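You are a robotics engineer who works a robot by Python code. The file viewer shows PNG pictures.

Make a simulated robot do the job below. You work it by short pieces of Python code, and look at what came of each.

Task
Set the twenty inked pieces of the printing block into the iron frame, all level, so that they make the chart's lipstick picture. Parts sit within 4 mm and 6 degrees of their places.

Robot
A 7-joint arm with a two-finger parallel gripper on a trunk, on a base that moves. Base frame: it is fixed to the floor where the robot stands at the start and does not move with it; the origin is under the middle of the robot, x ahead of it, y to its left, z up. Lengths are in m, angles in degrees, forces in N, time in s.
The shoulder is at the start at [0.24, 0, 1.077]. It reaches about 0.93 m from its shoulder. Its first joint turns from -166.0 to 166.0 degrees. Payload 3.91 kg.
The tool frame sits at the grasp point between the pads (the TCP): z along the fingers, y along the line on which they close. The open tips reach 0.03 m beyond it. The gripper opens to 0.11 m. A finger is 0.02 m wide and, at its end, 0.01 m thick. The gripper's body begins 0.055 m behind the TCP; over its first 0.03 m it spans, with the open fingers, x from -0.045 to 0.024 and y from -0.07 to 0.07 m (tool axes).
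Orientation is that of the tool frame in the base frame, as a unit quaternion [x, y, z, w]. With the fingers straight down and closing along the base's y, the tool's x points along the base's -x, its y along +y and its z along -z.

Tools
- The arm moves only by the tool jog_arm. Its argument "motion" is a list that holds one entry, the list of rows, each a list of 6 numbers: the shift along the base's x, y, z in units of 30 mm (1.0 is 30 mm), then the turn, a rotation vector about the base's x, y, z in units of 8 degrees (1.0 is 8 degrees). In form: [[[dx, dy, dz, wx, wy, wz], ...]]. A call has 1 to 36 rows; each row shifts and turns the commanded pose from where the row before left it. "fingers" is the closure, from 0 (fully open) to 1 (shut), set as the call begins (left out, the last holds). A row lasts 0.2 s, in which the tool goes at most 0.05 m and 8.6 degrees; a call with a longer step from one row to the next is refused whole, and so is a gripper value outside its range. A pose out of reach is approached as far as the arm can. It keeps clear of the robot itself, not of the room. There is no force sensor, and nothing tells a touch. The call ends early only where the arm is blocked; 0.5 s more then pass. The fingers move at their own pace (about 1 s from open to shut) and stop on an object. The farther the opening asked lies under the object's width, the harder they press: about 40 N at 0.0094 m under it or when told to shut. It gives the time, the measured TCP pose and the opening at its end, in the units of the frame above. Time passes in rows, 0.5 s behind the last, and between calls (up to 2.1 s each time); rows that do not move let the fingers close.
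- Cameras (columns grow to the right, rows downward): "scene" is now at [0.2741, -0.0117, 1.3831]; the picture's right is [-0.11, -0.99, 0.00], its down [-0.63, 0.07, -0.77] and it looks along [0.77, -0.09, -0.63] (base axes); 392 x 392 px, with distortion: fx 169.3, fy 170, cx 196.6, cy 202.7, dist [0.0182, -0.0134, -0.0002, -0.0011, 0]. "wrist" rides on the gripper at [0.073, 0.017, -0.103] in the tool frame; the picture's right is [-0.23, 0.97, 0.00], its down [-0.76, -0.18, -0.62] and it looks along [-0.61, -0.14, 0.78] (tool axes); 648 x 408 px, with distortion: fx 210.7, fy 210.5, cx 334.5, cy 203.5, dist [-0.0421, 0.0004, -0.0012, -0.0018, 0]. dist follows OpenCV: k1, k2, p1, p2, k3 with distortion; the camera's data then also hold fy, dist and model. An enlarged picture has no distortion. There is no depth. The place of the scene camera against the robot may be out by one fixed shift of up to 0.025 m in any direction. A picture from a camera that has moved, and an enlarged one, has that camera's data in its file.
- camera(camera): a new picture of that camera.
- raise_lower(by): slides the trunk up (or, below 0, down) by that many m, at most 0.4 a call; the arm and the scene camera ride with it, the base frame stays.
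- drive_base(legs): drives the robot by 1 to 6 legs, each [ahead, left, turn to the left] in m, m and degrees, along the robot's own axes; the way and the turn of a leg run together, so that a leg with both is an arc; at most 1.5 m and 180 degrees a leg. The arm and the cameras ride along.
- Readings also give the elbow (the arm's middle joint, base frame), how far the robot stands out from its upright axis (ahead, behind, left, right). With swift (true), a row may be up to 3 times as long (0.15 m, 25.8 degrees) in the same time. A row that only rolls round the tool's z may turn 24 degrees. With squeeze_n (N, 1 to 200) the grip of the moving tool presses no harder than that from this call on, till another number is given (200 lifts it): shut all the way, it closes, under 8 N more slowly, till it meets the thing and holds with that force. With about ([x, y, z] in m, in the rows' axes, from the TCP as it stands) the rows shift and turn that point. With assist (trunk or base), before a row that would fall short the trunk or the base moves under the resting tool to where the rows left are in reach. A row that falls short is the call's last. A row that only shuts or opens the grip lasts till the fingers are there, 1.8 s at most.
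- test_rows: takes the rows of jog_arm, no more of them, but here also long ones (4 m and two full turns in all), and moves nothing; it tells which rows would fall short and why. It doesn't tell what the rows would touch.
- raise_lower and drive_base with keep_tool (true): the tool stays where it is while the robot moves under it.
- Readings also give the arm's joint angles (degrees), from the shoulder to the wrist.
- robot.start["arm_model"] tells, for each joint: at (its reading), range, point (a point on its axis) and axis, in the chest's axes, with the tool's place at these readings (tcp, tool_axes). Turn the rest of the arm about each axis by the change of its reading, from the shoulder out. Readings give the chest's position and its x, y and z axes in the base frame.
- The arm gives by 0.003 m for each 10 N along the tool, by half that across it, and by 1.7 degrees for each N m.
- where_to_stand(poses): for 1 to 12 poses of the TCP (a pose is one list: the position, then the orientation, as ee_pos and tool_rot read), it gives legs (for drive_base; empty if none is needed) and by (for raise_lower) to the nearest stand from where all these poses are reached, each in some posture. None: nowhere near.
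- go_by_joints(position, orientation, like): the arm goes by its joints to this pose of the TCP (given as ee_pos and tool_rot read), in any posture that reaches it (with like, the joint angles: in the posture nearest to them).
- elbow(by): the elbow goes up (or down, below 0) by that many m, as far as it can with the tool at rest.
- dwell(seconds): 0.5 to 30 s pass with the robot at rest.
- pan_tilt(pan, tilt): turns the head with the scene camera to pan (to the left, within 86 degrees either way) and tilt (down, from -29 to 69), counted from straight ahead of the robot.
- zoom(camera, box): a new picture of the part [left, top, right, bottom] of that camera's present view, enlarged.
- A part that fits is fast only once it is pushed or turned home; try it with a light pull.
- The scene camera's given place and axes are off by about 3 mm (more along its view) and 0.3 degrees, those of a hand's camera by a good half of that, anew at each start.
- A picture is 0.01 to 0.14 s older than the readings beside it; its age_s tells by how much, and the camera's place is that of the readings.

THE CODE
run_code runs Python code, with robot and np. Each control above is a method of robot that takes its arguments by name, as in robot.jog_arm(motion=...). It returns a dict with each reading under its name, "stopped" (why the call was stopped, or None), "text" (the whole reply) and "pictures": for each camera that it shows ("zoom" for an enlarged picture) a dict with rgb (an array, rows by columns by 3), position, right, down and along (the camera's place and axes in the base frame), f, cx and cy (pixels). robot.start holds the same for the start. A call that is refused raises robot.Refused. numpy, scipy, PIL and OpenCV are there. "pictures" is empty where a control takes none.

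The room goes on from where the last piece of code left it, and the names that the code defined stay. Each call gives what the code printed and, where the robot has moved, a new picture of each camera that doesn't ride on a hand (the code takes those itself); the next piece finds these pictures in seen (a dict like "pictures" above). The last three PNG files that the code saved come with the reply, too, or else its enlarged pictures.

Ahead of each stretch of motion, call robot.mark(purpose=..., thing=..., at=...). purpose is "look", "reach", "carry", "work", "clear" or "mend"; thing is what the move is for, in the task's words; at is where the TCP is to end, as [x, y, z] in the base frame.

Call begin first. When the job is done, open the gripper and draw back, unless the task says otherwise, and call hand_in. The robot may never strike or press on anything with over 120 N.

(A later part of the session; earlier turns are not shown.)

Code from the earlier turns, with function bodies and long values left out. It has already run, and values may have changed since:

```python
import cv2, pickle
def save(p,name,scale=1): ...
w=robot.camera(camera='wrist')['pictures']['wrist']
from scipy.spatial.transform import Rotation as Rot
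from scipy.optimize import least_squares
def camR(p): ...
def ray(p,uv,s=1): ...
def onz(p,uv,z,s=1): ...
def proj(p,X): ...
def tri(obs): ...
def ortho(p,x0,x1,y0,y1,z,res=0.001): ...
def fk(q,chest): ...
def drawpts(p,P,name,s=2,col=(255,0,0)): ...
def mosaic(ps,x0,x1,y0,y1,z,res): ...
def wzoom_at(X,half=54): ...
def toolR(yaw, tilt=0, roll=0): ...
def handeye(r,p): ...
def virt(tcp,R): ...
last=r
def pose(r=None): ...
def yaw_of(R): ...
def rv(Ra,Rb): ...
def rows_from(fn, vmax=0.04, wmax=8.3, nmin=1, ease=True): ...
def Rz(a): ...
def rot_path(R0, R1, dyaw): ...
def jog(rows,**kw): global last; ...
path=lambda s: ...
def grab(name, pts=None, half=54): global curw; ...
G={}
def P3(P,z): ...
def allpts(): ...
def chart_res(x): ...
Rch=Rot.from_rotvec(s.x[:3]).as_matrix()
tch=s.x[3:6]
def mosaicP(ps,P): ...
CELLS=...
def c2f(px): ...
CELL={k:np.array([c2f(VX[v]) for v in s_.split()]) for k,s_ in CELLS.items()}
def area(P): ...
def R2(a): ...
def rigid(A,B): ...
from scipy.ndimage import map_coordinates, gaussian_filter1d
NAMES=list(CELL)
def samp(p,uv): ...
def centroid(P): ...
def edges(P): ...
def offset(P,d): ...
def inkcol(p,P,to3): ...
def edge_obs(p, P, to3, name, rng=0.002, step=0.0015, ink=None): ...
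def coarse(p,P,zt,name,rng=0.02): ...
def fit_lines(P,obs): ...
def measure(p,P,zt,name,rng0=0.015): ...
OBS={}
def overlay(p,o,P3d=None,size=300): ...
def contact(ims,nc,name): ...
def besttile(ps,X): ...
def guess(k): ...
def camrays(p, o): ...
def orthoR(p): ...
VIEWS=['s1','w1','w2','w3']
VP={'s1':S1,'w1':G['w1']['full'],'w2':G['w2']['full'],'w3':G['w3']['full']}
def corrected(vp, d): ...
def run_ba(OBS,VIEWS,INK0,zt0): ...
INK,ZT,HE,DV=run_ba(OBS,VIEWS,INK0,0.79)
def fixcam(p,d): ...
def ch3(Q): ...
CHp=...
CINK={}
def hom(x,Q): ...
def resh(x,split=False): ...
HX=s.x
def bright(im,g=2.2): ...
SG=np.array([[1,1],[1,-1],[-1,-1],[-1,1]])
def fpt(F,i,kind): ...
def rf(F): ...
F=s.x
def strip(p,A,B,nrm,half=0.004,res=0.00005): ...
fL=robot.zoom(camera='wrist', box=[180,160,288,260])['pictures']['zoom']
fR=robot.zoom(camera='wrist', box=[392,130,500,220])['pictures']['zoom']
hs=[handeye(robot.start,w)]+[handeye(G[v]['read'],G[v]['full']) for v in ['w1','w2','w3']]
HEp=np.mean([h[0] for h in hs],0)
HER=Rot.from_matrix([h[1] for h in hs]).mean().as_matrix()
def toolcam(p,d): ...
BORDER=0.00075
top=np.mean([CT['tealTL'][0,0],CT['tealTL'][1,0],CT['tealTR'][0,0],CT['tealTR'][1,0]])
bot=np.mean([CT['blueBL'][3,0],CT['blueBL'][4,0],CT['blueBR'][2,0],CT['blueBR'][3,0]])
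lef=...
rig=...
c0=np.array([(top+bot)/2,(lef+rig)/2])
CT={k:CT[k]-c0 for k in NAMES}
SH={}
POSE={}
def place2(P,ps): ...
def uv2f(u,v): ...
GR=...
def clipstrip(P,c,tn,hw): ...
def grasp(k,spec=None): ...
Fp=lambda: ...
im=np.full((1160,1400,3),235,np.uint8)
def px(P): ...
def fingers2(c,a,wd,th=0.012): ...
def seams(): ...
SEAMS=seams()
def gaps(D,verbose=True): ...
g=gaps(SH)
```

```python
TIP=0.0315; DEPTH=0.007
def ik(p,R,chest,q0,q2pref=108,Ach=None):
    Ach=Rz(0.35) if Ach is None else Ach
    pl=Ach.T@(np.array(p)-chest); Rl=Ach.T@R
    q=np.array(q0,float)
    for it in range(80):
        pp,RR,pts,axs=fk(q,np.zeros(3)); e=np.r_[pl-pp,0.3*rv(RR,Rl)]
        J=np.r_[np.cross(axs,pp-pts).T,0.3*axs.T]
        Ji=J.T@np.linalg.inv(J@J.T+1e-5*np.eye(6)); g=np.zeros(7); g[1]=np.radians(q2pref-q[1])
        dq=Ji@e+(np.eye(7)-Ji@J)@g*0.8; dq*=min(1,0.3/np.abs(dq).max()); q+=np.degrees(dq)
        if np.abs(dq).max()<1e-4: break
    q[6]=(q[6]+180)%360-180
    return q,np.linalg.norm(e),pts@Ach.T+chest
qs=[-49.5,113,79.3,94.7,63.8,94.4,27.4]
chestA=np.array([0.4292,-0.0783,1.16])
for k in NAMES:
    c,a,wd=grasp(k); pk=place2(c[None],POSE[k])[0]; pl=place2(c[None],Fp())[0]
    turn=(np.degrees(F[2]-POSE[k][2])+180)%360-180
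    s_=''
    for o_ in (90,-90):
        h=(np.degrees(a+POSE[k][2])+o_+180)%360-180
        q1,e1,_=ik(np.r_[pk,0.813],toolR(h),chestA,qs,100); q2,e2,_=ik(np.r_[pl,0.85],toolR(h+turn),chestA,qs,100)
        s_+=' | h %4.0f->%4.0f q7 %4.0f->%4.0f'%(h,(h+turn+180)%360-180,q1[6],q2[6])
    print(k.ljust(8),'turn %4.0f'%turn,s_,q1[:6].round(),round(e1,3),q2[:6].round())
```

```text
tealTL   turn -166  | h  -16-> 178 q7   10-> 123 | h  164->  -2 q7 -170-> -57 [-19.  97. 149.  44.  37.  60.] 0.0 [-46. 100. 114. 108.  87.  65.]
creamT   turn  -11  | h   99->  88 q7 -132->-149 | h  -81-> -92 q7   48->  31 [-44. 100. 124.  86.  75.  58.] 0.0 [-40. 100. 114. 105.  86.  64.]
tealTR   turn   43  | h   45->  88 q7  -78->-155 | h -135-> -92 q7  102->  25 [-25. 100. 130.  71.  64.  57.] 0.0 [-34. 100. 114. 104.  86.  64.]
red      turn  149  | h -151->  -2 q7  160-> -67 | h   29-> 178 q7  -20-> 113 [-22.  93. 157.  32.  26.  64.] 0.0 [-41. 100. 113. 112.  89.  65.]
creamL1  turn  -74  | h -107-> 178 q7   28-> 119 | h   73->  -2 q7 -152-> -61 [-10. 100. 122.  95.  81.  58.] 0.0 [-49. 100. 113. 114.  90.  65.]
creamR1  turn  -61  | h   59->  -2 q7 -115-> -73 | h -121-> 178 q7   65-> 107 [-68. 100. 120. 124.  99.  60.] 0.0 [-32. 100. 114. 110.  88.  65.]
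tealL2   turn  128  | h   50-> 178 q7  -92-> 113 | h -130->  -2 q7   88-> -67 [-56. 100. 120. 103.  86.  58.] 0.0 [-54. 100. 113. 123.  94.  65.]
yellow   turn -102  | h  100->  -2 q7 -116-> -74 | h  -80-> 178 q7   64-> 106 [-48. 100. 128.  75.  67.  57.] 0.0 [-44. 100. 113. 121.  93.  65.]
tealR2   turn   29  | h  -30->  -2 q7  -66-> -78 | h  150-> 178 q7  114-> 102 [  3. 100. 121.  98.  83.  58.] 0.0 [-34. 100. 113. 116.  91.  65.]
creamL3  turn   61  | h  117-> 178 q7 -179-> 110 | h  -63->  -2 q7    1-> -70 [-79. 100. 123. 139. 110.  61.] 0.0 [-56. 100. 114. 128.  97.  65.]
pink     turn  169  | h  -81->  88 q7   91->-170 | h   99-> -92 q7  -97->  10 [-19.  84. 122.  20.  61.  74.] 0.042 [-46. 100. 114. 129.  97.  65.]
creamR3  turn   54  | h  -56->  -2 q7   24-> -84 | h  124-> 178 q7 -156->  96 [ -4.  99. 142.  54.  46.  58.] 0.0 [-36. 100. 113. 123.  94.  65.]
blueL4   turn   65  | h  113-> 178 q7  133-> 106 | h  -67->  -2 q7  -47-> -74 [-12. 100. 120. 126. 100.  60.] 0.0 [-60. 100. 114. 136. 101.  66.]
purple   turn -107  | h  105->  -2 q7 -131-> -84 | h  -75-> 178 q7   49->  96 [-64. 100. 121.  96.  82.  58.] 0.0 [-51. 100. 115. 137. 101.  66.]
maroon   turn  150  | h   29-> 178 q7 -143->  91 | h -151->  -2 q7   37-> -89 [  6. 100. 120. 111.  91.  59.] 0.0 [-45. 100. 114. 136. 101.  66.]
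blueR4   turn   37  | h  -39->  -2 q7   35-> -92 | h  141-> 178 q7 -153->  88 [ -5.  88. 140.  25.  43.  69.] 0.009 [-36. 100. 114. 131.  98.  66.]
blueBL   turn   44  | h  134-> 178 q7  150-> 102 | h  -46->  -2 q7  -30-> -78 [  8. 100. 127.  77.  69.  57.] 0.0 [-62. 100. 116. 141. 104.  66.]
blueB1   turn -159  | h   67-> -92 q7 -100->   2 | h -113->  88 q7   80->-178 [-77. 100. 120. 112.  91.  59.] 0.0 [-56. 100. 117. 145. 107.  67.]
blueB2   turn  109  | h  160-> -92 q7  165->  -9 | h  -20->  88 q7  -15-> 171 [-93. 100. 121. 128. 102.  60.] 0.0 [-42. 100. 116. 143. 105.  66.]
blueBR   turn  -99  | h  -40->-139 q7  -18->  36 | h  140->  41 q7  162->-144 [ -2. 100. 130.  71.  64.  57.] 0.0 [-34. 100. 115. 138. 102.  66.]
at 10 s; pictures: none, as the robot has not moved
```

```python
import time, scipy.sparse as sp
GR['blueBR']=('y BR',(190,220)); GR['blueB2']=('A E',(140.5,231.4))
# ---------- map and adjustment ----------
SHP=dict(SH); SHP['frame']=SG*(np.array([F[3],F[4]])+F[5]+0.0003); SH0={k:v.copy() for k,v in SHP.items()}
INST={}   # name -> dict(k, cls, pose=[x,y,th,z,tx,ty])
CUR={}
for k in NAMES: INST[k+'@t']=dict(k=k,cls='table',pose=np.r_[POSE[k],0,0]); CUR[k]=k+'@t'
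INST['frame']=dict(k='frame',cls='rim',pose=np.r_[F[:3],F[6],0,0])
ZC={'table':ZT,'frame':ZT+0.005,'rim':F[6]}
COLC=lambda k: 0 if k.startswith('cream') else 1 if k=='maroon' else 2 if k=='yellow' else 3 if k=='frame' else 4
BIAS=np.zeros(5)
VW={}
def instR(ps): return Rot.from_rotvec([ps[4],ps[5],0]).as_matrix()@Rot.from_rotvec([0,0,ps[2]]).as_matrix()
def inst3(ps): 
    R=instR(ps); t=np.array([ps[0],ps[1],ps[3]]); return lambda Q: Q@R[:,:2].T+t
def compress(p,o,inst):
    out=[]
    for e in np.unique(o[:,0]).astype(int):
        m=o[o[:,0]==e]
        if len(m)<4: continue
        uv=m[:,1:3]; c=uv.mean(0); U,S_,Vt=np.linalg.svd(uv-c,full_matrices=False); sd=S_[0]/np.sqrt(len(m))
        sig=np.sqrt(0.2**2+(0.6**2+S_[1]**2/len(m))/len(m)*2)
        for s_ in (-1,1):
            u=c+s_*sd*Vt[0]; out.append((inst,e,np.array([(u[0]-p['cx'])/p['f'],(u[1]-p['cy'])/p['f'],1.]),1/p['f'],sig))
    return out
for v in VIEWS:
    ob=[]
    for (vv,k),(p,o,_) in OBS.items():
        if vv!=v: continue
        if k=='blueBR': o=o[o[:,0]!=1]
        ob+=compress(p,o,k+'@t')
    VW[v]=dict(c=np.array(VP[v]['position']),R=orthoR(VP[v]),d=DV[v]-(HE if v[0]!='s' else 0),obs=ob,scene=v[0]=='s',age=0)
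SIGV=np.r_[[0.0007]*3,[0.0015]*3]
def ba(iters=4,verbose=False):
    global HE,BIAS
    ks=list(SHP); voff=np.cumsum([0]+[len(SHP[k]) for k in ks]); vo=dict(zip(ks,voff)); nv=voff[-1]
    ins=list(INST); ii={n:i for i,n in enumerate(ins)}; vs=list(VW); cl=list(ZC)
    oS=0; oI=2*nv; oV=oI+6*len(ins); oH=oV+6*len(vs); oZ=oH+6; oB=oZ+len(cl); n=oB+5
    x=np.concatenate([np.vstack([SHP[k] for k in ks]).ravel()]+[INST[a]['pose'] for a in ins]+[VW[v]['d'] for v in vs]+[HE,[ZC[c] for c in cl],BIAS])
    L=[(j,ii[a],vo[INST[a]['k']]+e,vo[INST[a]['k']]+(e+1)%len(SHP[INST[a]['k']]),COLC(INST[a]['k']),r_,pxs,sig) for j,v in enumerate(vs) for a,e,r_,pxs,sig in VW[v]['obs']]
    jv,ji,j0,j1,jc=[np.array([l[c] for l in L]) for c in range(5)]; RY=np.array([l[5] for l in L]); PX=np.array([l[6] for l in L]); SIG=np.array([l[7] for l in L])
    C0=np.array([VW[v]['c'] for v in vs])[jv]; RR=np.array([VW[v]['R'] for v in vs])[jv]; isw=np.array([not VW[v]['scene'] for v in vs])[jv]*1.0
    cols=np.c_[oS+2*j0,oS+2*j0+1,oS+2*j1,oS+2*j1+1,oI+6*ji[:,None]+np.arange(6),oV+6*jv[:,None]+np.arange(6),oB+jc]
    def f(Y):
        d=Y[:,10:16]; c=C0+np.einsum('nij,nj->ni',RR,d[:,:3]); r_=np.einsum('nij,nj->ni',RR,Rot.from_rotvec(d[:,3:]).apply(RY))
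        Ri=(Rot.from_rotvec(np.c_[Y[:,8:10],0*Y[:,0]])*Rot.from_rotvec(np.c_[0*Y[:,:2],Y[:,6]])).inv()
        cl_=Ri.apply(c-Y[:,[4,5,7]]); rl=Ri.apply(r_); lam=-cl_[:,2]/rl[:,2]; X=cl_[:,:2]+rl[:,:2]*lam[:,None]
        t=Y[:,2:4]-Y[:,0:2]; t/=np.linalg.norm(t,axis=1)[:,None]; nn=np.c_[-t[:,1],t[:,0]]
        dist=np.sum((X-Y[:,0:2])*nn,1); pxm=lam*PX*np.sqrt(1+(np.sum(rl[:,:2]*nn,1)/rl[:,2])**2)
        sg=np.sqrt((SIG*pxm*np.where(isw>0,1,1.5))**2+np.where(jc==3,0.00012,0.00002)**2)
        return (dist-Y[:,16]*pxm)/sg,dist
    pr=[];  # linear priors: (columns, coefficients, target, sigma)
    S0_=np.vstack([SH0[k] for k in ks]).ravel()
    for a in range(2*nv): pr.append(([a],[1],S0_[a],0.0004))
    for a in ins:
        o_=oI+6*ii[a]; c_=INST[a]['cls']
        for b in range(3): pr.append(([o_+b],[1],x[o_+b],0.05))
        if c_ in ZC:
            pr.append(([o_+3,oZ+cl.index(c_)],[1,-1],0,0.00005))
            for b in (4,5): pr.append(([o_+b],[1],0,0.0003))
        else:
            pr.append(([o_+3],[1],x[o_+3],0.01))
            for b in (4,5): pr.append(([o_+b],[1],0,0.03))
    for j,v in enumerate(vs):
        sg=np.r_[[0.015]*3,[0.005]*3] if VW[v]['scene'] else SIGV*VW[v].get('loose',1)
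        for b in range(6): pr.append(([oV+6*j+b],[1],0,sg[b]))
    for b in range(6): pr.append(([oH+b],[1],0,0.0015 if b<3 else 0.003))
    for b in range(len(cl)): pr.append(([oZ+b],[1],x[oZ+b],0.01))
    for b in range(5): pr.append(([oB+b],[1],0,0.4))
    A=sp.csr_matrix((np.concatenate([np.array(p_[1])/p_[3] for p_ in pr]),(np.concatenate([[i]*len(p_[0]) for i,p_ in enumerate(pr)]),np.concatenate([p_[0] for p_ in pr]))),shape=(len(pr),n)); bb=np.array([p_[2]/p_[3] for p_ in pr])
    for it in range(iters):
        Y=x[cols]; Y[:,10:16]+=isw[:,None]*x[oH:oH+6]; r0,dist=f(Y); Jv=np.zeros(Y.shape)
        for c in range(17):
            Y2=Y.copy(); Y2[:,c]+=1e-7; Jv[:,c]=(f(Y2)[0]-r0)/1e-7
        wt=1/np.sqrt(1+(r0/2.0)**2) if it>=2 else 1/np.sqrt(1+(r0/(30 if it==0 else 6))**2)
        allc=np.c_[cols,np.tile(oH+np.arange(6),(len(L),1))]; allv=np.c_[Jv,Jv[:,10:16]*isw[:,None]]*wt[:,None]
        J=sp.csr_matrix((allv.ravel(),(np.repeat(np.arange(len(L)),23),allc.ravel())),shape=(len(L),n))
        H_=(J.T@J+A.T@A).toarray(); g_=J.T@(r0*wt)+A.T@(A@x-bb); sc=1/np.sqrt(np.diag(H_))
        x=x-sc*np.linalg.solve(H_*sc*sc[:,None],g_*sc)
    for k in ks: SHP[k]=x[2*vo[k]:2*vo[k]+2*len(SHP[k])].reshape(-1,2).copy()
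    for a in ins: INST[a]['pose']=x[oI+6*ii[a]:oI+6*ii[a]+6].copy()
    for j,v in enumerate(vs): VW[v]['d']=x[oV+6*j:oV+6*j+6].copy(); VW[v]['res']=(r0[jv==j],dist[jv==j])
    HE=x[oH:oH+6].copy(); BIAS=x[oB:oB+5].copy()
    for b,c in enumerate(cl): ZC[c]=x[oZ+b]
    for k in NAMES: SH[k]=SHP[k]
    global BACOV
    BACOV=(H_,sc,{a:oI+6*ii[a] for a in ins},oZ)
    if verbose: print('ZC',{c:round(float(z_),5) for c,z_ in ZC.items()},'HE',(HE[:3]*1000).round(2),np.degrees(HE[3:]).round(3),'bias',BIAS.round(2),'rms',np.sqrt(np.mean((r0*wt)**2)).round(2))
t0=time.time(); ba(6,True); print(time.time()-t0)
for v in VW: print(v,(VW[v]['d'][:3]*1000).round(2),np.degrees(VW[v]['d'][3:]).round(3),np.sqrt(np.mean(VW[v]['res'][0]**2)).round(2))
g=gaps(SH,False); print(g.mean(),g.std())
```

```text
ZC {'table': 0.78814, 'frame': 0.79331, 'rim': 0.78275} HE [ 1.23 -1.4  -0.78] [ 0.042  0.057 -0.127] bias [-0.09 -0.28  0.02  0.    0.08] rms 0.34
0.33287668228149414
s1 [ 4.75 -4.61 -7.64] [ 0.028 -0.112  0.174] 0.35
w1 [ 0.27 -0.88  1.45] [ 0.016  0.016 -0.016] 0.37
w2 [ 0.24  0.26 -1.16] [ 0.018 -0.044  0.022] 0.32
w3 [-0.25  0.31 -0.46] [-0.023  0.041 -0.038] 0.4
0.0024780386359978417 0.00017752059079944576
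at 10 s; pictures: none, as the robot has not moved
```

```python
def he_true():
    return HEp+HER@HE[:3], HER@Rot.from_rotvec(HE[3:]).as_matrix()
def tool_of(v):
    d=VW[v]['d']+HE; c=VW[v]['c']+VW[v]['R']@d[:3]; Rc=VW[v]['R']@Rot.from_rotvec(d[3:]).as_matrix()
    hp,hR=he_true(); Rt=Rc@hR.T
    return c-Rt@hp,Rt
def box(x,y,z): return np.array([[a,b,c] for a in x for b in y for c in z])
def hand_boxes(wd):
    return [box((-0.0108,0.0108),(s*(wd/2-0.001),s*(wd/2+0.012)),(-0.06,0.0335)) for s in (1,-1)]+[box((-0.0108,0.0108),(s*(wd/2),s*(wd/2+0.017)),(-0.06,0.012)) for s in (1,-1)]+[box((-0.045,0.0255),(-0.072,0.072),(-0.095,-0.054))]
def hull_n(cam,X):
    c=(X-cam['position'])@camR(cam)
    if c[:,2].min()<0.004: return None
    return cv2.convexHull((c[:,:2]/c[:,2:]).astype(np.float32))
def inside(hulls,N):
    m=np.zeros(len(N),bool)
    for h in hulls:
        if h is not None: m|=np.array([cv2.pointPolygonTest(h,(float(a),float(b)),False)>=0 for a,b in N])
    return m
def prism(a,grow=0.0012):
    I=INST[a]; O=offset(SHP[I['k']],grow); T=inst3(I['pose'])(O)
    return np.r_[T,T-instR(I['pose'])[:,2]*0.021]
def zoom_on(full,X,margin=5,minhalf=54):
    u=proj(full,X); lo=np.maximum(u.min(0)-margin,0); hi=np.minimum(u.max(0)+margin,[648,408])
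    hw=min(323,max(minhalf,(hi[0]-lo[0])/2,(hi[1]-lo[1])/2*648/408)); hh=hw*408/648; c=(lo+hi)/2
    l=float(np.clip(c[0]-hw,0,648-2*hw)); t=float(np.clip(c[1]-hh,0,408-2*hh))
    return robot.zoom(camera='wrist', box=[int(l),int(t),int(l+2*hw),int(t+2*hh)])['pictures']['zoom']
def visible_pts(cam,full,X,hulls):
    c=(X-cam['position'])@camR(cam); ok=c[:,2]>0.03; N=c[:,:2]/np.maximum(c[:,2:],0.03)
    ok&=np.linalg.norm(N,axis=1)<1.75; u=proj(cam,X); ok&=(u[:,0]>3)&(u[:,0]<645)&(u[:,1]>3)&(u[:,1]<405)
    return ok&~inside(hulls,N)
def rim_pts(P,n=12): return np.vstack([P[i]+np.linspace(0,1,n,endpoint=False)[:,None]*(P[(i+1)%len(P)]-P[i]) for i in range(len(P))])
def meas_piece(p,k,ps,hulls,rngs=(0.003,0.001)):
    to3=inst3(ps); P=SHP[k].copy(); c=centroid(P)
    Q=c+(np.random.RandomState(0).dirichlet(np.ones(len(P))*0.6,400)@P-c)*0.85; uv=proj(p,to3(Q)); col,ok=samp(p,uv)
    ok&=~inside(hulls,(uv-[p['cx'],p['cy']])/p['f'])
    if ok.sum()<15: return None
    col=col[ok]; D=np.linalg.norm(col[:,None]-col[None],axis=2); i=np.argmax((D<14).sum(1)); ink=np.median(col[D[i]<20],0)
    for rng in rngs:
        o=np.array(edge_obs(p,P,to3,k,rng,step=0.001,ink=ink))
        if len(o)<10: return None
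        o=o[~inside(hulls,(o[:,1:3]-[p['cx'],p['cy']])/p['f'])]
        if len(o)<10: return None
        Pn,o=fit_lines(P,o)
        if len(o)<10: return None
        # keep the shape rigid: fit shift and turn to the points found
        t,n,L=edges(P); e=o[:,0].astype(int); X=P[e]+o[:,4:5]*t[e]-c
        A=np.c_[n[e],X[:,0]*n[e][:,1]-X[:,1]*n[e][:,0]]; wt=np.ones(len(o))
        for _ in range(4):
            s_=np.linalg.solve((A*wt[:,None]).T@A+np.diag([1e-2,1e-2,1e-5]),(A*wt[:,None]).T@o[:,3]); wt=1/(1+((A@s_-o[:,3])/0.0004)**2)
        P=(P-c)@R2(s_[2]).T+c+s_[:2]; c=c+s_[:2]
    return o[np.abs(A@s_-o[:,3])<0.0007]
def meas_frame(p,i,s0,s1,hulls,rng=0.003):
    P=SHP['frame']; to3=inst3(INST['frame']['pose']); t,n,L=edges(P); T=np.arange(-rng-0.001,rng+0.001,0.00005); ss=np.arange(s0,s1,0.002)
    Q=P[i]+ss[:,None,None]*t[i]+T[None,:,None]*n[i]; uv=proj(p,to3(Q.reshape(-1,2))).reshape(Q.shape); col,ok=samp(p,uv)
    sig=gaussian_filter1d(col[...,0]-col[...,2]*0.8,2,axis=1); out=[]
    for j in range(len(ss)):
        if not ok[j].all(): continue
        g_=np.gradient(sig[j]); m=int(np.argmax(g_[20:-20]))+20
        lo,hi=sig[j,m-12],sig[j,m+12]
        if hi-lo<12 or col[j,m-16,0]>col[j,m-16,2]+8: continue
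        cr=np.interp((lo+hi)/2,np.maximum.accumulate(sig[j,m-12:m+13]),np.arange(m-12,m+13)); a=int(cr); u=uv[j,a]+(cr-a)*(uv[j,a+1]-uv[j,a])
        out.append((i,u[0],u[1],T[0]+cr*0.00005,ss[j]))
    if len(out)<8: return None
    o=np.array(out); o=o[~inside(hulls,(o[:,1:3]-[p['cx'],p['cy']])/p['f'])]
    if len(o)<8: return None
    return fit_lines(P,o)[1]
HELD=None  # (piece, R_in_tool, t_in_tool)
NV=[0]; PICS={}
def look(tag,maxn=9,show=True,focus=None,iters=5):
    global HELD
    NV[0]+=1; v='v%d_%s'%(NV[0],tag)
    full=robot.camera(camera='wrist')['pictures']['wrist']
    VW[v]=dict(c=np.array(full['position']),R=orthoR(full),d=np.zeros(6),obs=[],scene=False,read=last,full=full)
    tp,tR=tool_of(v); cam=fixcam(full,HE); wd=last['gripper_width']
    hand=[hull_n(cam,b@tR.T+tp) for b in hand_boxes(wd)]; hulls=list(hand); pics=[]
    if HELD is not None:
        k,Rh,th=HELD; Rp=tR@Rh; t_=tR@th+tp; yaw=np.arctan2(Rp[1,0],Rp[0,0]); tl=Rot.from_matrix(Rp@Rz(-np.degrees(yaw))).as_rotvec()
        a=k+'@'+v; INST[a]=dict(k=k,cls='held',pose=np.r_[t_[:2],yaw,t_[2],tl[:2]]); CUR[k]=a
        hulls.append(hull_n(cam,prism(a,0.003)))
    cands=[]
    for k in NAMES:
        a=CUR[k]; X=inst3(INST[a]['pose'])(rim_pts(SHP[k])); held=INST[a]['cls']=='held'
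        vis=visible_pts(cam,full,X,hand if held else hulls); d=X.mean(0)-cam['position']; dist=np.linalg.norm(d)
        if vis.mean()>0.3 and -d[2]/dist>0.4: cands.append((0 if held or k==focus else dist/(0.5+0.5*vis.mean()),a,k,X[vis],held))
    cands.sort(key=lambda c:c[0])
    for sc,a,k,X,held in cands[:maxn]:
        p=zoom_on(full,X); q=fixcam(p,HE); o=meas_piece(q,k,INST[a]['pose'],hand if held else hulls)
        if o is None or len(o)<10: continue
        VW[v]['obs']+=compress(p,o,a); pics.append((k,p,o))
    P=SHP['frame']; t,n,L=edges(P); to3=inst3(INST['frame']['pose']); Rf=instR(INST['frame']['pose'])
    inframe=[hull_n(cam,prism(CUR[k],0.002)) for k in NAMES if INST[CUR[k]]['cls']=='frame']
    for i in range(4):
        d=cam['position']-to3(P[i][None])[0]; tn=(d@Rf[:,:2])@n[i]/d[2]
        if tn>-0.04 or tn<-1.3: continue
        for s0,s1 in ((0.004,L[i]/2),(L[i]/2,L[i]-0.004)):
            ss=np.linspace(s0,s1,20); X=to3(P[i]+ss[:,None]*t[i]); vis=visible_pts(cam,full,X,hulls+inframe)
            if vis.sum()<6: continue
            p=zoom_on(full,X[vis]); o=meas_frame(fixcam(p,HE),i,s0,s1,hulls+inframe)
            if o is not None and len(o)>=8: VW[v]['obs']+=compress(p,o,'frame'); pics.append(('frame',p,o))
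    PICS[v]=pics
    ba(iters)
    tp,tR=tool_of(v)
    if HELD is not None:
        ps=INST[CUR[HELD[0]]]['pose']; HELD=(HELD[0],tR.T@instR(ps),tR.T@(np.array([ps[0],ps[1],ps[3]])-tp))
    r0,dist=VW[v]['res']; names=np.array([o[0] for o in VW[v]['obs']])
    print(v,'corr',((VW[v]['R']@VW[v]['d'][:3])*1000).round(2),np.degrees(VW[v]['R']@VW[v]['d'][3:]).round(2),'rms mm:',' '.join('%s %.2f'%(a.split('@')[0],1000*np.sqrt(np.mean(dist[names==a]**2))) for a in dict.fromkeys(names)))
    if show:
        ims=[]
        for k,p,o in pics[:12]:
            im=overlay(p,o,size=260); cv2.putText(im,k,(5,18),0,0.5,(255,255,255),1); ims.append(im)
        if ims: contact(ims,6,'sheet.png')
    return v
def tiltstr(R): return np.degrees(np.array([R[0,2],R[1,2]])).round(2)
def heading(R): return np.degrees(np.arctan2(R[1,1],R[0,1]))+90
def arc_path(pA,RA,pB,RB,dyaw,zc,zfree=None,rad=0.025):
    # up, over and down with rounded corners; the turn is made while above zfree
    dh=pB[:2]-pA[:2]; D=np.linalg.norm(dh); zc=max(zc,pA[2],pB[2]); zfree=zc-rad if zfree is None else zfree
    za=max(pA[2],min(zfree,zc)); zb=max(pB[2],min(zfree,zc)); rp=rot_path(RA,RB,dyaw)
    def fn(s):
        if s<0.1: return np.r_[pA[:2],pA[2]+(za-pA[2])*s/0.1],RA
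        if s>0.9: return np.r_[pB[:2],zb+(pB[2]-zb)*(s-0.9)/0.1],RB
        u=(s-0.1)/0.8; h=0.5-0.5*np.cos(np.pi*u); z0=za+(zb-za)*h; bump=max(0,zc-(za+zb)/2-abs(za-zb)/4)
        return np.r_[pA[:2]+dh*h,z0+bump*np.sin(np.pi*u)],rp(h)
    return fn
def wrap(a): return (a+180)%360-180
def pick_pose(k,head,tilt=0,depth=DEPTH,roll=0):
    c,a,wd=grasp(k); ps=INST[CUR[k]]['pose']; h=np.degrees(a+ps[2])+90; h=head+((h-head+90)%180-90)
    R=toolR(h,tilt,roll); g=inst3(ps)(c[None])[0]
    dz=depth-0.006*abs(np.sin(np.radians(tilt)))   # the tips' middle; their lower corner goes a little deeper
    tipc=g-[0,0,dz]; tipc[:2]+=R[:2,2]/-R[2,2]*dz/2
    return tipc-R[:,2]*TIP,R,wd
def fing(wd): return float(np.clip(1-wd/0.11,0,1))
pT,RT,wd=pick_pose('tealTR',45); print(pT,heading(RT),wd)
p0,R0=pose(); print(heading(R0))
```

```text
[ 1.1402 -0.0931  0.8127] 44.6869449682556 0.04531549419738983
8.37509527693156
at 10 s; pictures: none, as the robot has not moved
```

```python
from scipy.spatial import cKDTree
def surf(x,y,z,step=0.008):
    g=[np.linspace(a,b,max(2,int(abs(b-a)/step)+2)) for a,b in (x,y,z)]
    P=np.array(np.meshgrid(*g,indexing='ij')).reshape(3,-1).T
    m=sum((P[:,i]==g[i][0])|(P[:,i]==g[i][-1]) for i in range(3))>0
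    return P[m]
def hand_pts(wd):
    Ps=[surf((-.01,.01),(s*wd/2,s*(wd/2+0.015)),(-0.07,0.031)) for s in(1,-1)]+[surf((-.024,.024),(-.057,.057),(-.105,-.055)),surf((-.045,-.024),(-.02,.02),(-.11,-.055))]
    Ps.append(surf((-.03,.03),(-.015,.015),(-.03,0.002))@HER.T+HEp); Ps.append(surf((0.03,0.09),(-.005,.03),(-.14,-.11)))
    a=np.linspace(0,2*np.pi,36,endpoint=False)
    for z_ in np.arange(-0.26,-0.10,0.01): r_=0.045 if z_>-0.16 else 0.056; Ps.append(np.c_[r_*np.cos(a),r_*np.sin(a),np.full(36,z_)])
    return np.vstack(Ps)
uu,vv=np.meshgrid(np.linspace(0,0.19,40),np.linspace(0,0.262,55)); ST=[np.c_[uu.ravel(),vv.ravel(),np.full(uu.size,d)]@Rch.T+tch+[-0.002,0,-0.002] for d in(0,0.004)]
for y_ in (-0.293,-0.413):
    w_=np.random.RandomState(1).dirichlet([0.6]*3,900); ST.append(w_@np.array([[1.12,y_,0.77],[1.275,y_,0.77],[1.172,y_,0.95]]))
STAND=cKDTree(np.vstack(ST))
def clearance(p,R,wd):
    X=hand_pts(wd)@R.T+p
    return STAND.query(X)[0].min(), (1.2978+(X[:,1]+0.88)*0.0316-X[:,0]).min()
def path_clear(fn,wd,n=25):
    c=np.array([clearance(*fn(s),wd) for s in np.linspace(0,1,n)]); return c.min(0).round(3)
robot.mark(purpose='reach', thing='teal piece for the far right corner', at=pT.tolist())
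last=robot.raise_lower(by=0.085,keep_tool=True); print(last['text'])
p0,R0=pose(); pH=pT+[0,0,0.024]
Bz=np.array([p0,[1.125,-0.11,1.085],[pH[0],pH[1],1.04],pH]); rp=rot_path(R0,RT,heading(RT)-heading(R0))
fn=lambda s:(np.array([(1-s)**3,3*s*(1-s)**2,3*s*s*(1-s),s**3])@Bz,rp(min(1,s/0.9)))
print(path_clear(fn,0.11)); rows=rows_from(fn); print(len(rows),robot.test_rows(motion=[rows])['text'])
```

```text
t: 11.6
ee_pos: [1.1597, -0.3344, 1.0662]
tool_rot: [0.995, 0.071, 0.07, -0.001]
gripper_width: 0.11
joint angles: [-5.0, 105.8, 99.1, 57.4, 78.5, 86.7, -59.2]
elbow: [0.8782, -0.0806, 1.2516]
trunk travel left (down, up): [-0.677, 0.006]
robot x, y, heading: [0.2896, -0.0781, 0.2]
stands out: [0.954, 0.34, 0.34, 0.34]
chest position: [0.43, -0.0771, 1.1593]
chest axes: [[1.0, 0.0061, 0.0], [-0.0061, 1.0, 0.0], [0.0, 0.0, 1.0]]
head pan, tilt: [-7.9, 56.0]
[0.038 0.067]
12 every row is in reach
at 12 s; pictures: scene
```

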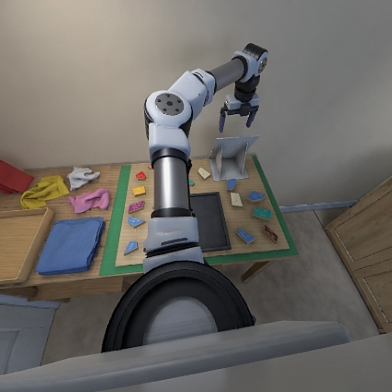

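```python
o=jog(rows,fingers=fing(wd+0.012)); print(o['text'])
v=look('hover',focus='tealTR'); ba(2,True)
tp,tR=tool_of(v); print('aim',pH,heading(RT),'vision',tp,heading(tR),tiltstr(tR),'read',pose()[0],heading(pose()[1]),tiltstr(pose()[1]))
save(VW[v]['full'],'a.png',1.5); save(PICS[v][0][1],'b.png',2)
```

```text
t: 14.5
ee_pos: [1.1397, -0.0945, 0.8355]
tool_rot: [0.925, 0.381, -0.002, -0.002]
gripper_width: 0.0568
joint angles: [-32.2, 91.0, 110.3, 72.2, 82.5, 71.4, -82.9]
elbow: [0.8516, 0.0886, 1.1509]
joints allow a turn about the tool's z of: [250.0, -90.0]
trunk travel left (down, up): [-0.677, 0.006]
robot x, y, heading: [0.2896, -0.0782, 0.2]
stands out: [0.941, 0.34, 0.34, 0.34]
chest position: [0.4299, -0.0771, 1.1594]
chest axes: [[1.0, 0.0061, 0.0], [-0.0061, 1.0, 0.0], [0.0, 0.0, 1.0]]
head pan, tilt: [-7.9, 56.0]
v1_hover corr [ 0.23 -0.45  0.26] [0.05 0.05 0.02] rms mm: tealTR 0.08 creamT 0.02 blueR4 0.01 tealTL 0.01 creamR3 0.06 tealL2 0.02 blueB1 0.04 yellow 0.01 purple 0.04
ZC {'table': 0.78799, 'frame': 0.79331, 'rim': 0.78275} HE [ 1.52 -1.33 -0.8 ] [ 0.039  0.036 -0.139] bias [-0.13 -0.27 -0.1   0.    0.1 ] rms 0.4
aim [ 1.1402 -0.0931  0.8367] 44.6869449682556 vision [ 1.1392 -0.0944  0.8353] 44.6015260222575 [-0.38  0.25] read [ 1.1397 -0.0945  0.8355] 44.77240598273071 [-0.3   0.12]
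at 14 s; pictures: scene, sheet.png, a.png, b.png
```

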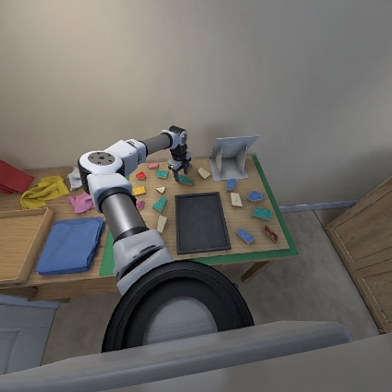

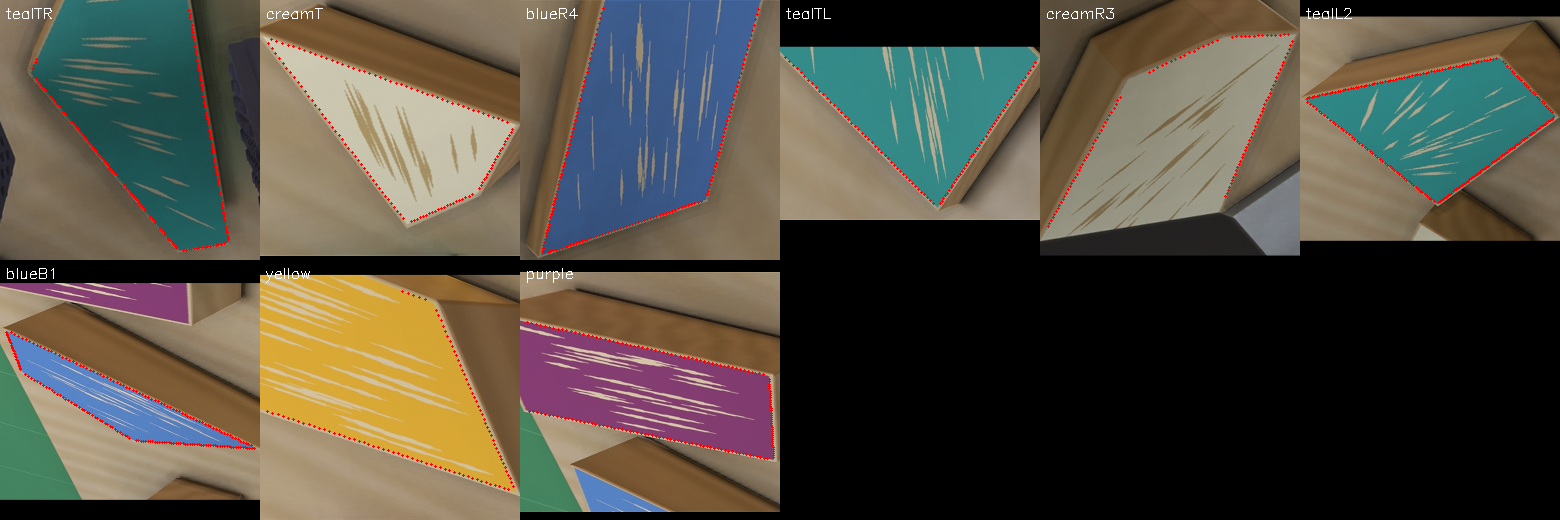

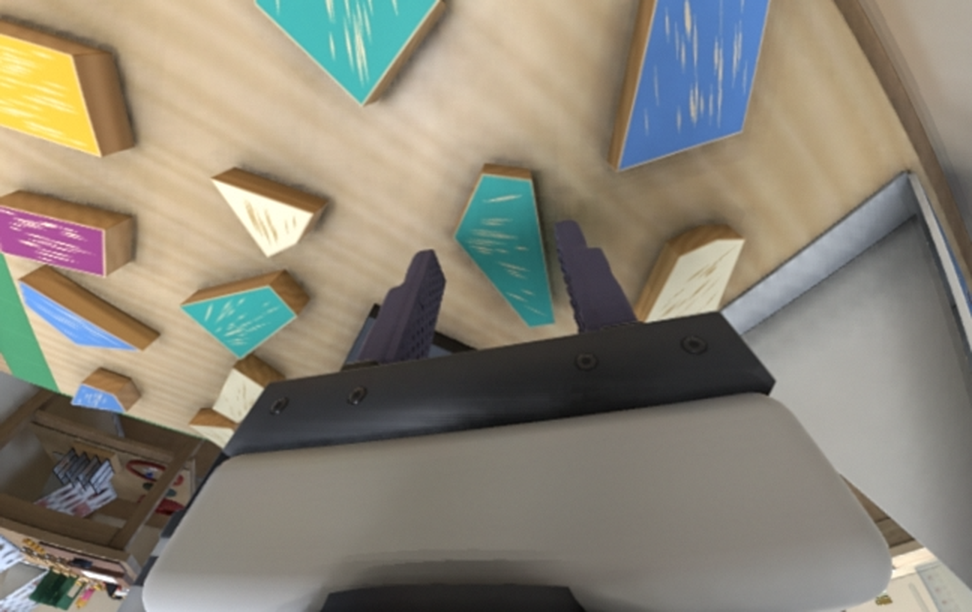

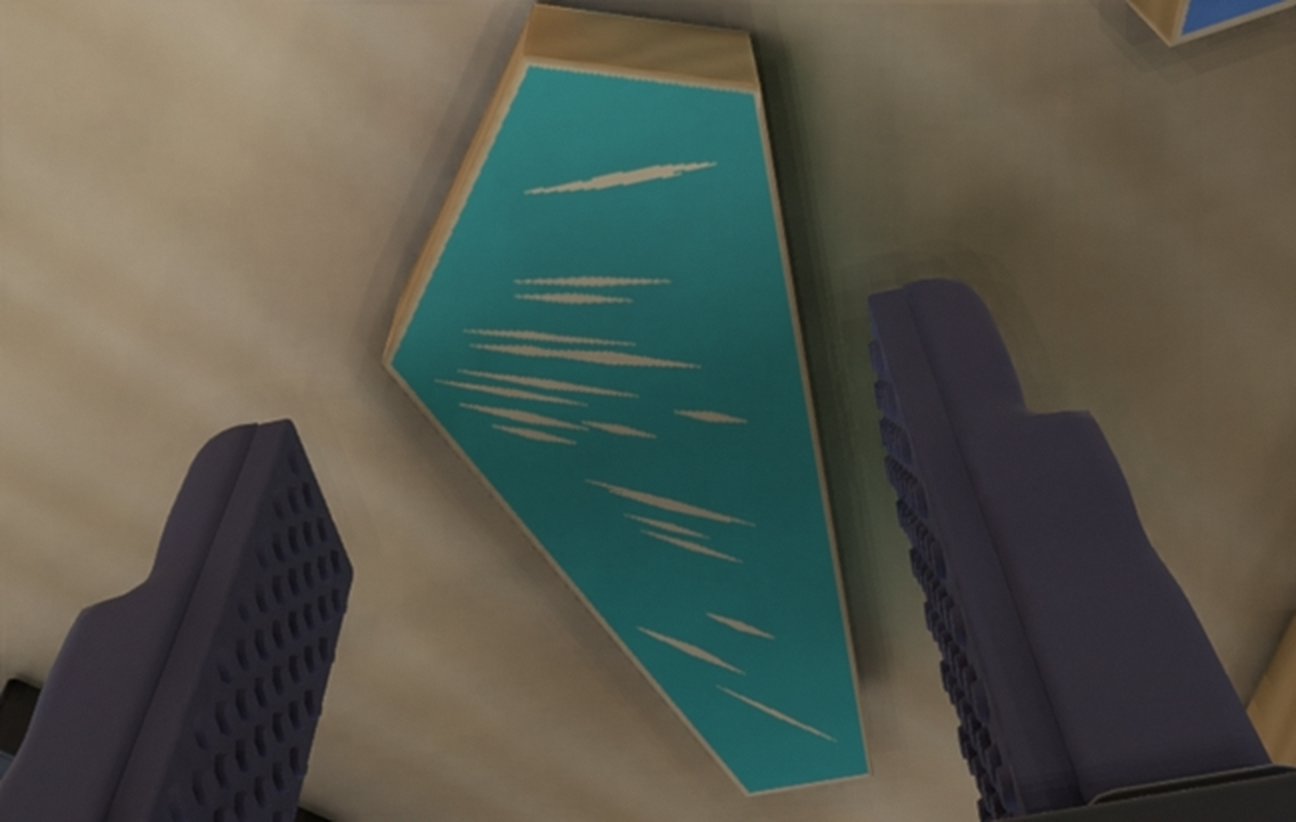

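```python
from scipy.ndimage import median_filter
def edge_obs(p,P,to3,name,rng=0.002,step=0.0015,ink=None):
    if ink is None: ink=inkcol(p,P,to3)
    if ink is None: return []
    t,n,L=edges(P); out=[]; ds=0.00004; pad=0.0016
    T=np.arange(-rng-pad,rng+pad,ds); cream=name.startswith('cream'); iu=ink/np.linalg.norm(ink)
    for i in range(len(P)):
        m=max(4,int(L[i]/step)); ss=np.linspace(0.0015,L[i]-0.0015,m)
        Q=P[i]+ss[:,None,None,None]*t[i]+T[None,:,None,None]*n[i]+np.array([-0.0003,0,0.0003])[None,None,:,None]*t[i]
        uv=proj(p,to3(Q.reshape(-1,2))).reshape(Q.shape)
        col,ok=samp(p,uv); col=col.mean(2); ok=ok.all((1,2))
        pxmm=np.linalg.norm(uv[m//2,-1,1]-uv[m//2,0,1])/(T[-1]-T[0])
        nr=np.linalg.norm(col,axis=2)+1e-6; ang=np.degrees(np.arccos(np.clip(col@iu/nr,-1,1)))
        sim=(ang<(2.5 if cream else 7))&(T<max(0,rng-0.0012))[None]
        if name=='maroon': sim&=nr<2.0*np.linalg.norm(ink)
        loc=np.array([np.median(col[j][sim[j]],0) if sim[j].sum()>8 else [np.nan]*3 for j in range(m)]); good=~np.isnan(loc[:,0])
        if good.sum()<3: continue
        loc=np.stack([median_filter(np.interp(np.arange(m),np.where(good)[0],loc[good,c]),5,mode='nearest') for c in range(3)],1)
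        for j in range(m):
            if not ok[j] or not good[j]: continue
            lk=loc[j]; c=col[j]; gain=np.linalg.norm(lk)/np.linalg.norm(ink)
            if gain<0.35 or gain>2.5: continue
            wn=np.array([1,0.86,0.66]); wn/=np.linalg.norm(wn)
            if cream: sig=(lk[2]-c[:,2])/lk[2]/0.18
            elif name=='maroon': sig=(c-lk)@wn/(1.3*np.linalg.norm(lk))
            else:
                d=-(lk-(lk@wn)*wn); d/=np.linalg.norm(d); sig=(c-lk)@d/(-(lk@d))
            s_=gaussian_filter1d(sig,max(1,0.5/pxmm/ds)); cr=np.where((s_[:-1]<0.5)&(s_[1:]>=0.5))[0]
            cr=cr[(cr>=int(pad/ds))&(cr<len(T)-int(pad/ds))]; best=None
            for c_ in cr:
                kk=max(int(0.0007/ds),int(2.2/pxmm/ds)); a0=max(0,c_-kk-4)
                if np.linalg.norm(c[a0:a0+4].mean(0)-lk)>0.15*np.linalg.norm(lk)+6: continue
                cout=c[min(len(T)-1,c_+int(0.0003/ds))]
                if name!='maroon' and cout.sum()<0.55*lk.sum(): continue
                if cream and cout[2]>cout[0]: continue
                best=c_
            if best is None: continue
            f=(0.5-s_[best])/(s_[best+1]-s_[best]); u=uv[j,best,1]*(1-f)+uv[j,best+1,1]*f
            out.append((i,u[0],u[1],T[best]+f*ds,ss[j]))
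    return out
pz=PICS[v][0][1]
fo=[(fL,(830,111),1,-1,0.11),(fL,(919,275),-1,-1,0.11),(fR,(298,112),1,1,0.11),(fR,(300,325),-1,1,0.11),(pz,(291,419),1,-1,0.057),(pz,(353,573),-1,-1,0.057),(pz,(868,296),1,1,0.057)]
def rfing(x):
    return np.concatenate([proj(toolcam(p,HE),np.array([x[0]+sx*x[3],x[1]+sy*(w_/2+x[4]),x[2]]))[0]-((np.array(uv)+.5)/2-.5) for p,uv,sx,sy,w_ in fo])
s=least_squares(rfing,[0,0,0.031,0.0095,0.0005],x_scale=0.001); print((s.x*1000).round(2),s.fun.round(1))
del VW[v]; v=look('hover',focus='tealTR'); ba(2,True)
tp,tR=tool_of(v); print('aim',pH,heading(RT),'vision',tp,heading(tR),tiltstr(tR))
```

```text
[-0.18 -0.04 32.55  9.43  0.79] [ 0.4 -0.3 -1.  -1.3  0.3  0.5  0.2  3.  -0.  -0.6 -0.3 -2.1  0.2 -0.1]
v2_hover corr [ 0.25 -0.4   0.29] [0.03 0.05 0.02] rms mm: tealTR 0.04 creamT 0.02 blueR4 0.02 tealTL 0.01 creamR3 0.03 tealL2 0.02 blueB1 0.04 yellow 0.01 purple 0.04
ZC {'table': 0.78799, 'frame': 0.79331, 'rim': 0.78275} HE [ 1.51 -1.32 -0.81] [ 0.037  0.038 -0.135] bias [-0.16 -0.27 -0.07  0.    0.1 ] rms 0.36
aim [ 1.1402 -0.0931  0.8367] 44.6869449682556 vision [ 1.1392 -0.0943  0.8353] 44.60203448927777 [-0.38  0.24]
at 14 s; pictures: sheet.png
```

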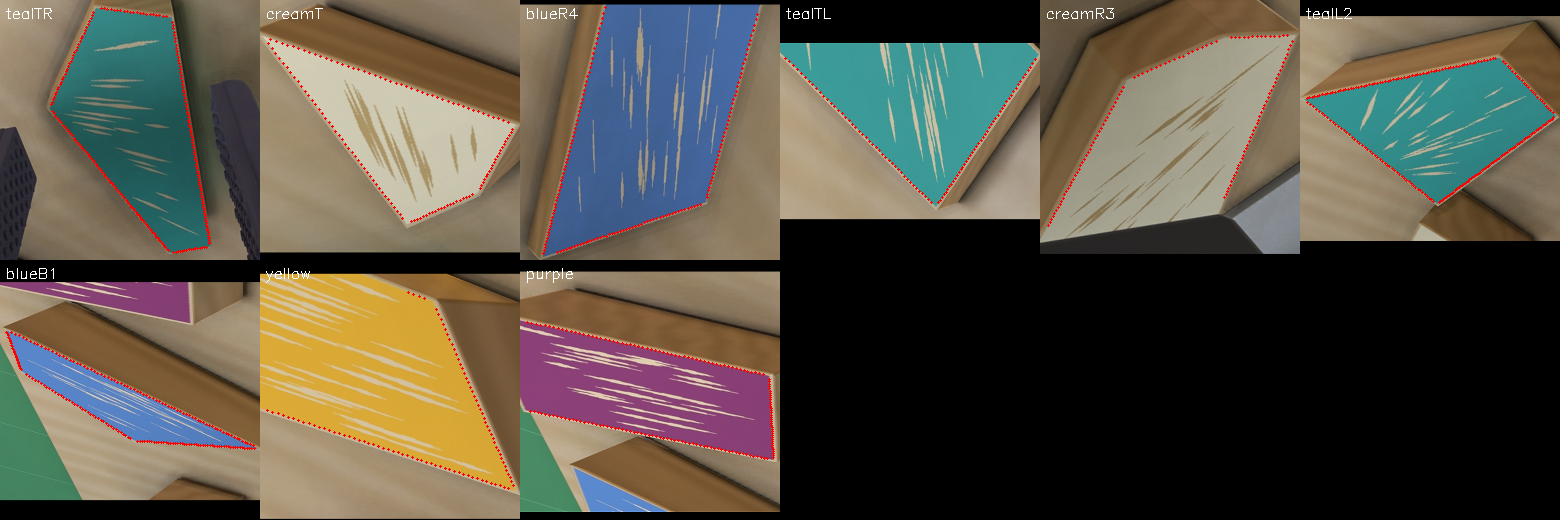

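```python
HEP_T,HER_T=he_true(); HEP_T=HEP_T-np.array([s.x[0],s.x[1],s.x[2]-0.030]); TIP=0.030
def he_true(): return HEP_T,HER_T
def hand_boxes(wd):
    return [box((-0.0108,0.0108),(s*(wd/2-0.0008),s*(wd/2+0.012)),(-0.06,0.031)) for s in (1,-1)]+[box((-0.0108,0.0108),(s*(wd/2),s*(wd/2+0.017)),(-0.06,0.010)) for s in (1,-1)]+[box((-0.045,0.0255),(-0.072,0.072),(-0.095,-0.056))]
LOG=[]
def line_rows(pA,RA,pB,RB,vmax=0.012,lead=0.5,nmin=1):
    # a short straight move; the sideways part and the turn are done in its first part
    w_=rv(RA,RB)
    def fn(s):
        h=min(1,s/lead); return np.r_[pA[:2]+(pB-pA)[:2]*h,pA[2]+(pB[2]-pA[2])*s],Rot.from_rotvec(w_*h).as_matrix()@RA
    return rows_from(fn,vmax=vmax,wmax=4,nmin=nmin)
def report(v,pA,RA):
    tp,tR=tool_of(v); e=(tp-pA)*1000; er=np.degrees(rv(RA,tR)); LOG.append((v,e,er)); print('  tool minus aim: mm',e.round(2),'deg',er.round(2))
    return tp,tR
tp,tR=tool_of(v); pT,RT,wd=pick_pose('tealTR',45)
o=jog(line_rows(tp,tR,pT,RT)); print(o['ee_pos'],o['tool_rot'],o['joint angles'])
v=look('down',focus='tealTR'); tp,tR=report(v,pT,RT); save(PICS[v][0][1],'b.png',2)
```

```text
[1.1412, -0.0926, 0.815] [0.925, 0.38, 0.002, 0.0] [-31.8, 89.2, 111.4, 71.0, 83.7, 69.5, -82.5]
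v3_down corr [ 0.82 -1.17 -0.21] [ 0.02  0.01 -0.07] rms mm: tealTR 0.02 blueR4 0.02 creamT 0.02 tealTL 0.01 tealL2 0.02 creamR3 0.03 purple 0.04
  tool minus aim: mm [0.04 0.19 0.8 ] deg [ 0.22 -0.13 -0.11]
at 15 s; pictures: scene, sheet.png, b.png
```

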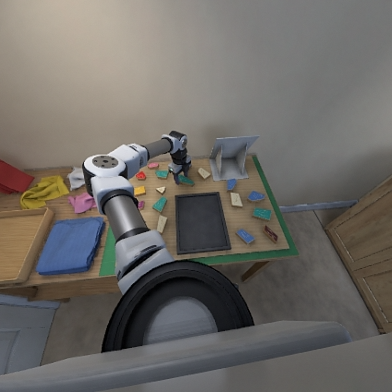

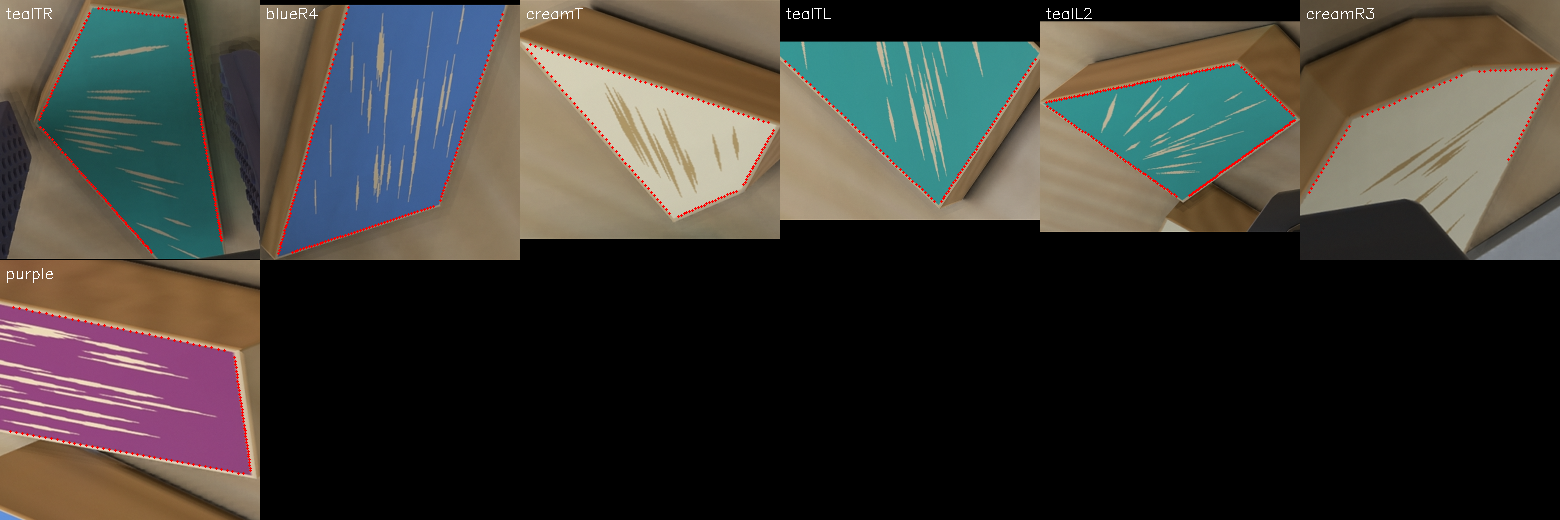

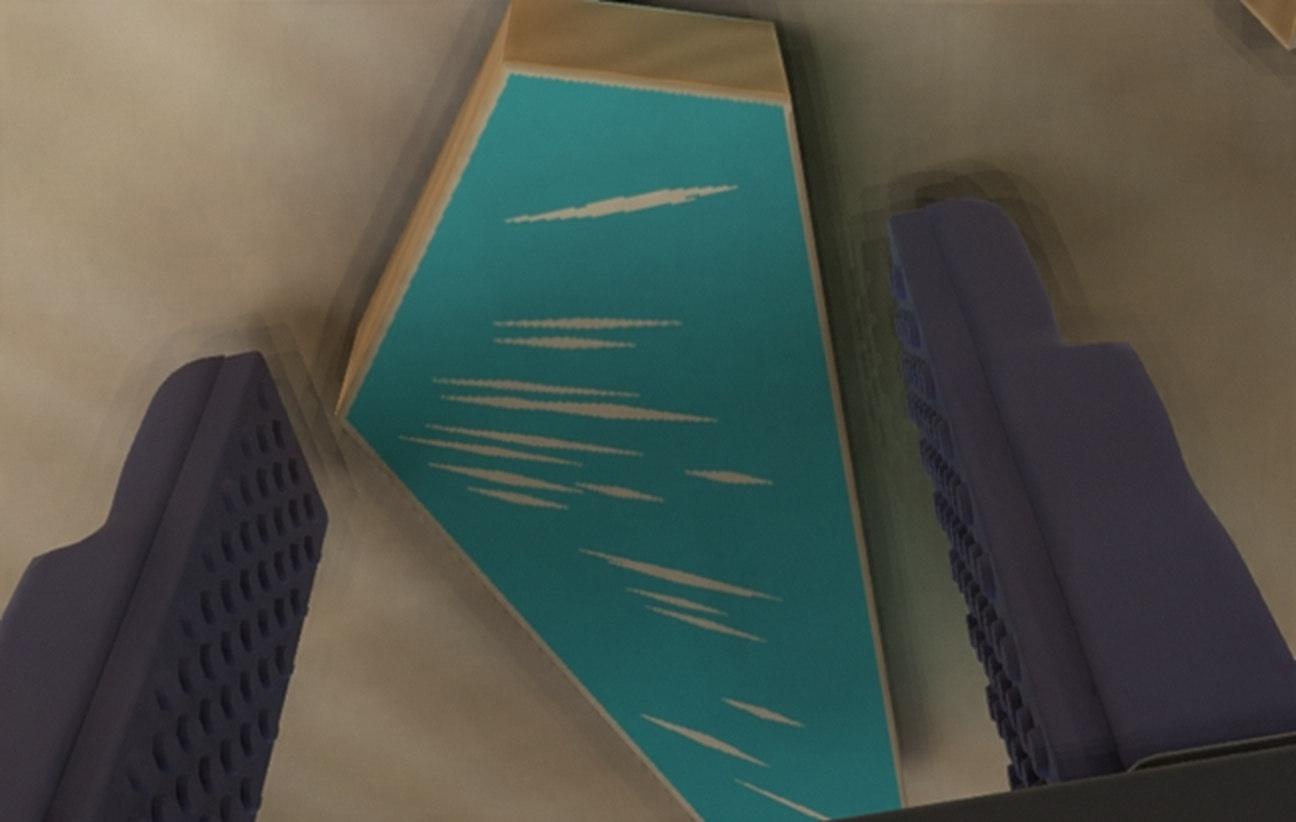

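```python
def take(k,v):
    global HELD
    tp,tR=tool_of(v); ps=INST[CUR[k]]['pose']
    HELD=(k,tR.T@instR(ps),tR.T@(np.array([ps[0],ps[1],ps[3]])-tp))
def held_info():
    k,Rh,th=HELD; c,a,wd=grasp(k); g=Rh@np.r_[c,0]+th; ax=Rh@np.array([np.cos(a),np.sin(a),0])
    ps=INST[CUR[k]]['pose']
    print('  in hand: grasp point (tool) mm',(g*1000).round(2),'axis off deg %.2f'%np.degrees(np.arctan(ax[0]/ax[1])),'normal',np.degrees(Rh[:2,2]).round(2),'| world tilt',np.degrees(ps[4:6]).round(2),'top z %.4f'%(inst3(ps)(centroid(SH[k])[None])[0,2]),'width',last['gripper_width'],'exp %.4f'%wd)
take('tealTR',v); held_info()
o=jog([[0]*6],fingers=1.0,squeeze_n=20); print(o['text'])
v=look('grip'); held_info(); tp,tR=report(v,pT,RT); save(PICS[v][0][1],'b.png',2)
```

```text
in hand: grasp point (tool) mm [-0.28 -0.19 23.68] axis off deg 0.11 normal [ 0.25 -0.07] | world tilt [-0.01  0.  ] top z 0.7881 width 0.0568 exp 0.0452
t: 16.3
ee_pos: [1.1413, -0.0925, 0.8151]
tool_rot: [0.925, 0.38, 0.002, 0.0]
gripper_width: 0.0445
joint angles: [-31.8, 89.2, 111.4, 71.0, 83.7, 69.5, -82.5]
elbow: [0.8523, 0.0857, 1.1407]
joints allow a turn about the tool's z of: [250.0, -90.0]
trunk travel left (down, up): [-0.677, 0.006]
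robot x, y, heading: [0.2896, -0.0781, 0.2]
stands out: [0.942, 0.34, 0.34, 0.34]
chest position: [0.43, -0.0771, 1.1594]
chest axes: [[1.0, 0.0061, 0.0], [-0.0061, 1.0, 0.0], [0.0, 0.0, 1.0]]
head pan, tilt: [-7.9, 56.0]
v4_grip corr [ 0.7  -0.71  0.02] [ 0.02 -0.01 -0.05] rms mm: tealTR 0.02 blueR4 0.02 creamT 0.03 tealTL 0.01 tealL2 0.04 creamR3 0.04 purple 0.03
  in hand: grasp point (tool) mm [-0.66 -0.11 23.98] axis off deg 0.11 normal [ 0.31 -0.1 ] | world tilt [-0.06 -0.03] top z 0.7882 width 0.0445 exp 0.0452
  tool minus aim: mm [0.11 0.62 1.17] deg [ 0.23 -0.18 -0.11]
at 16 s; pictures: scene, sheet.png, b.png
```

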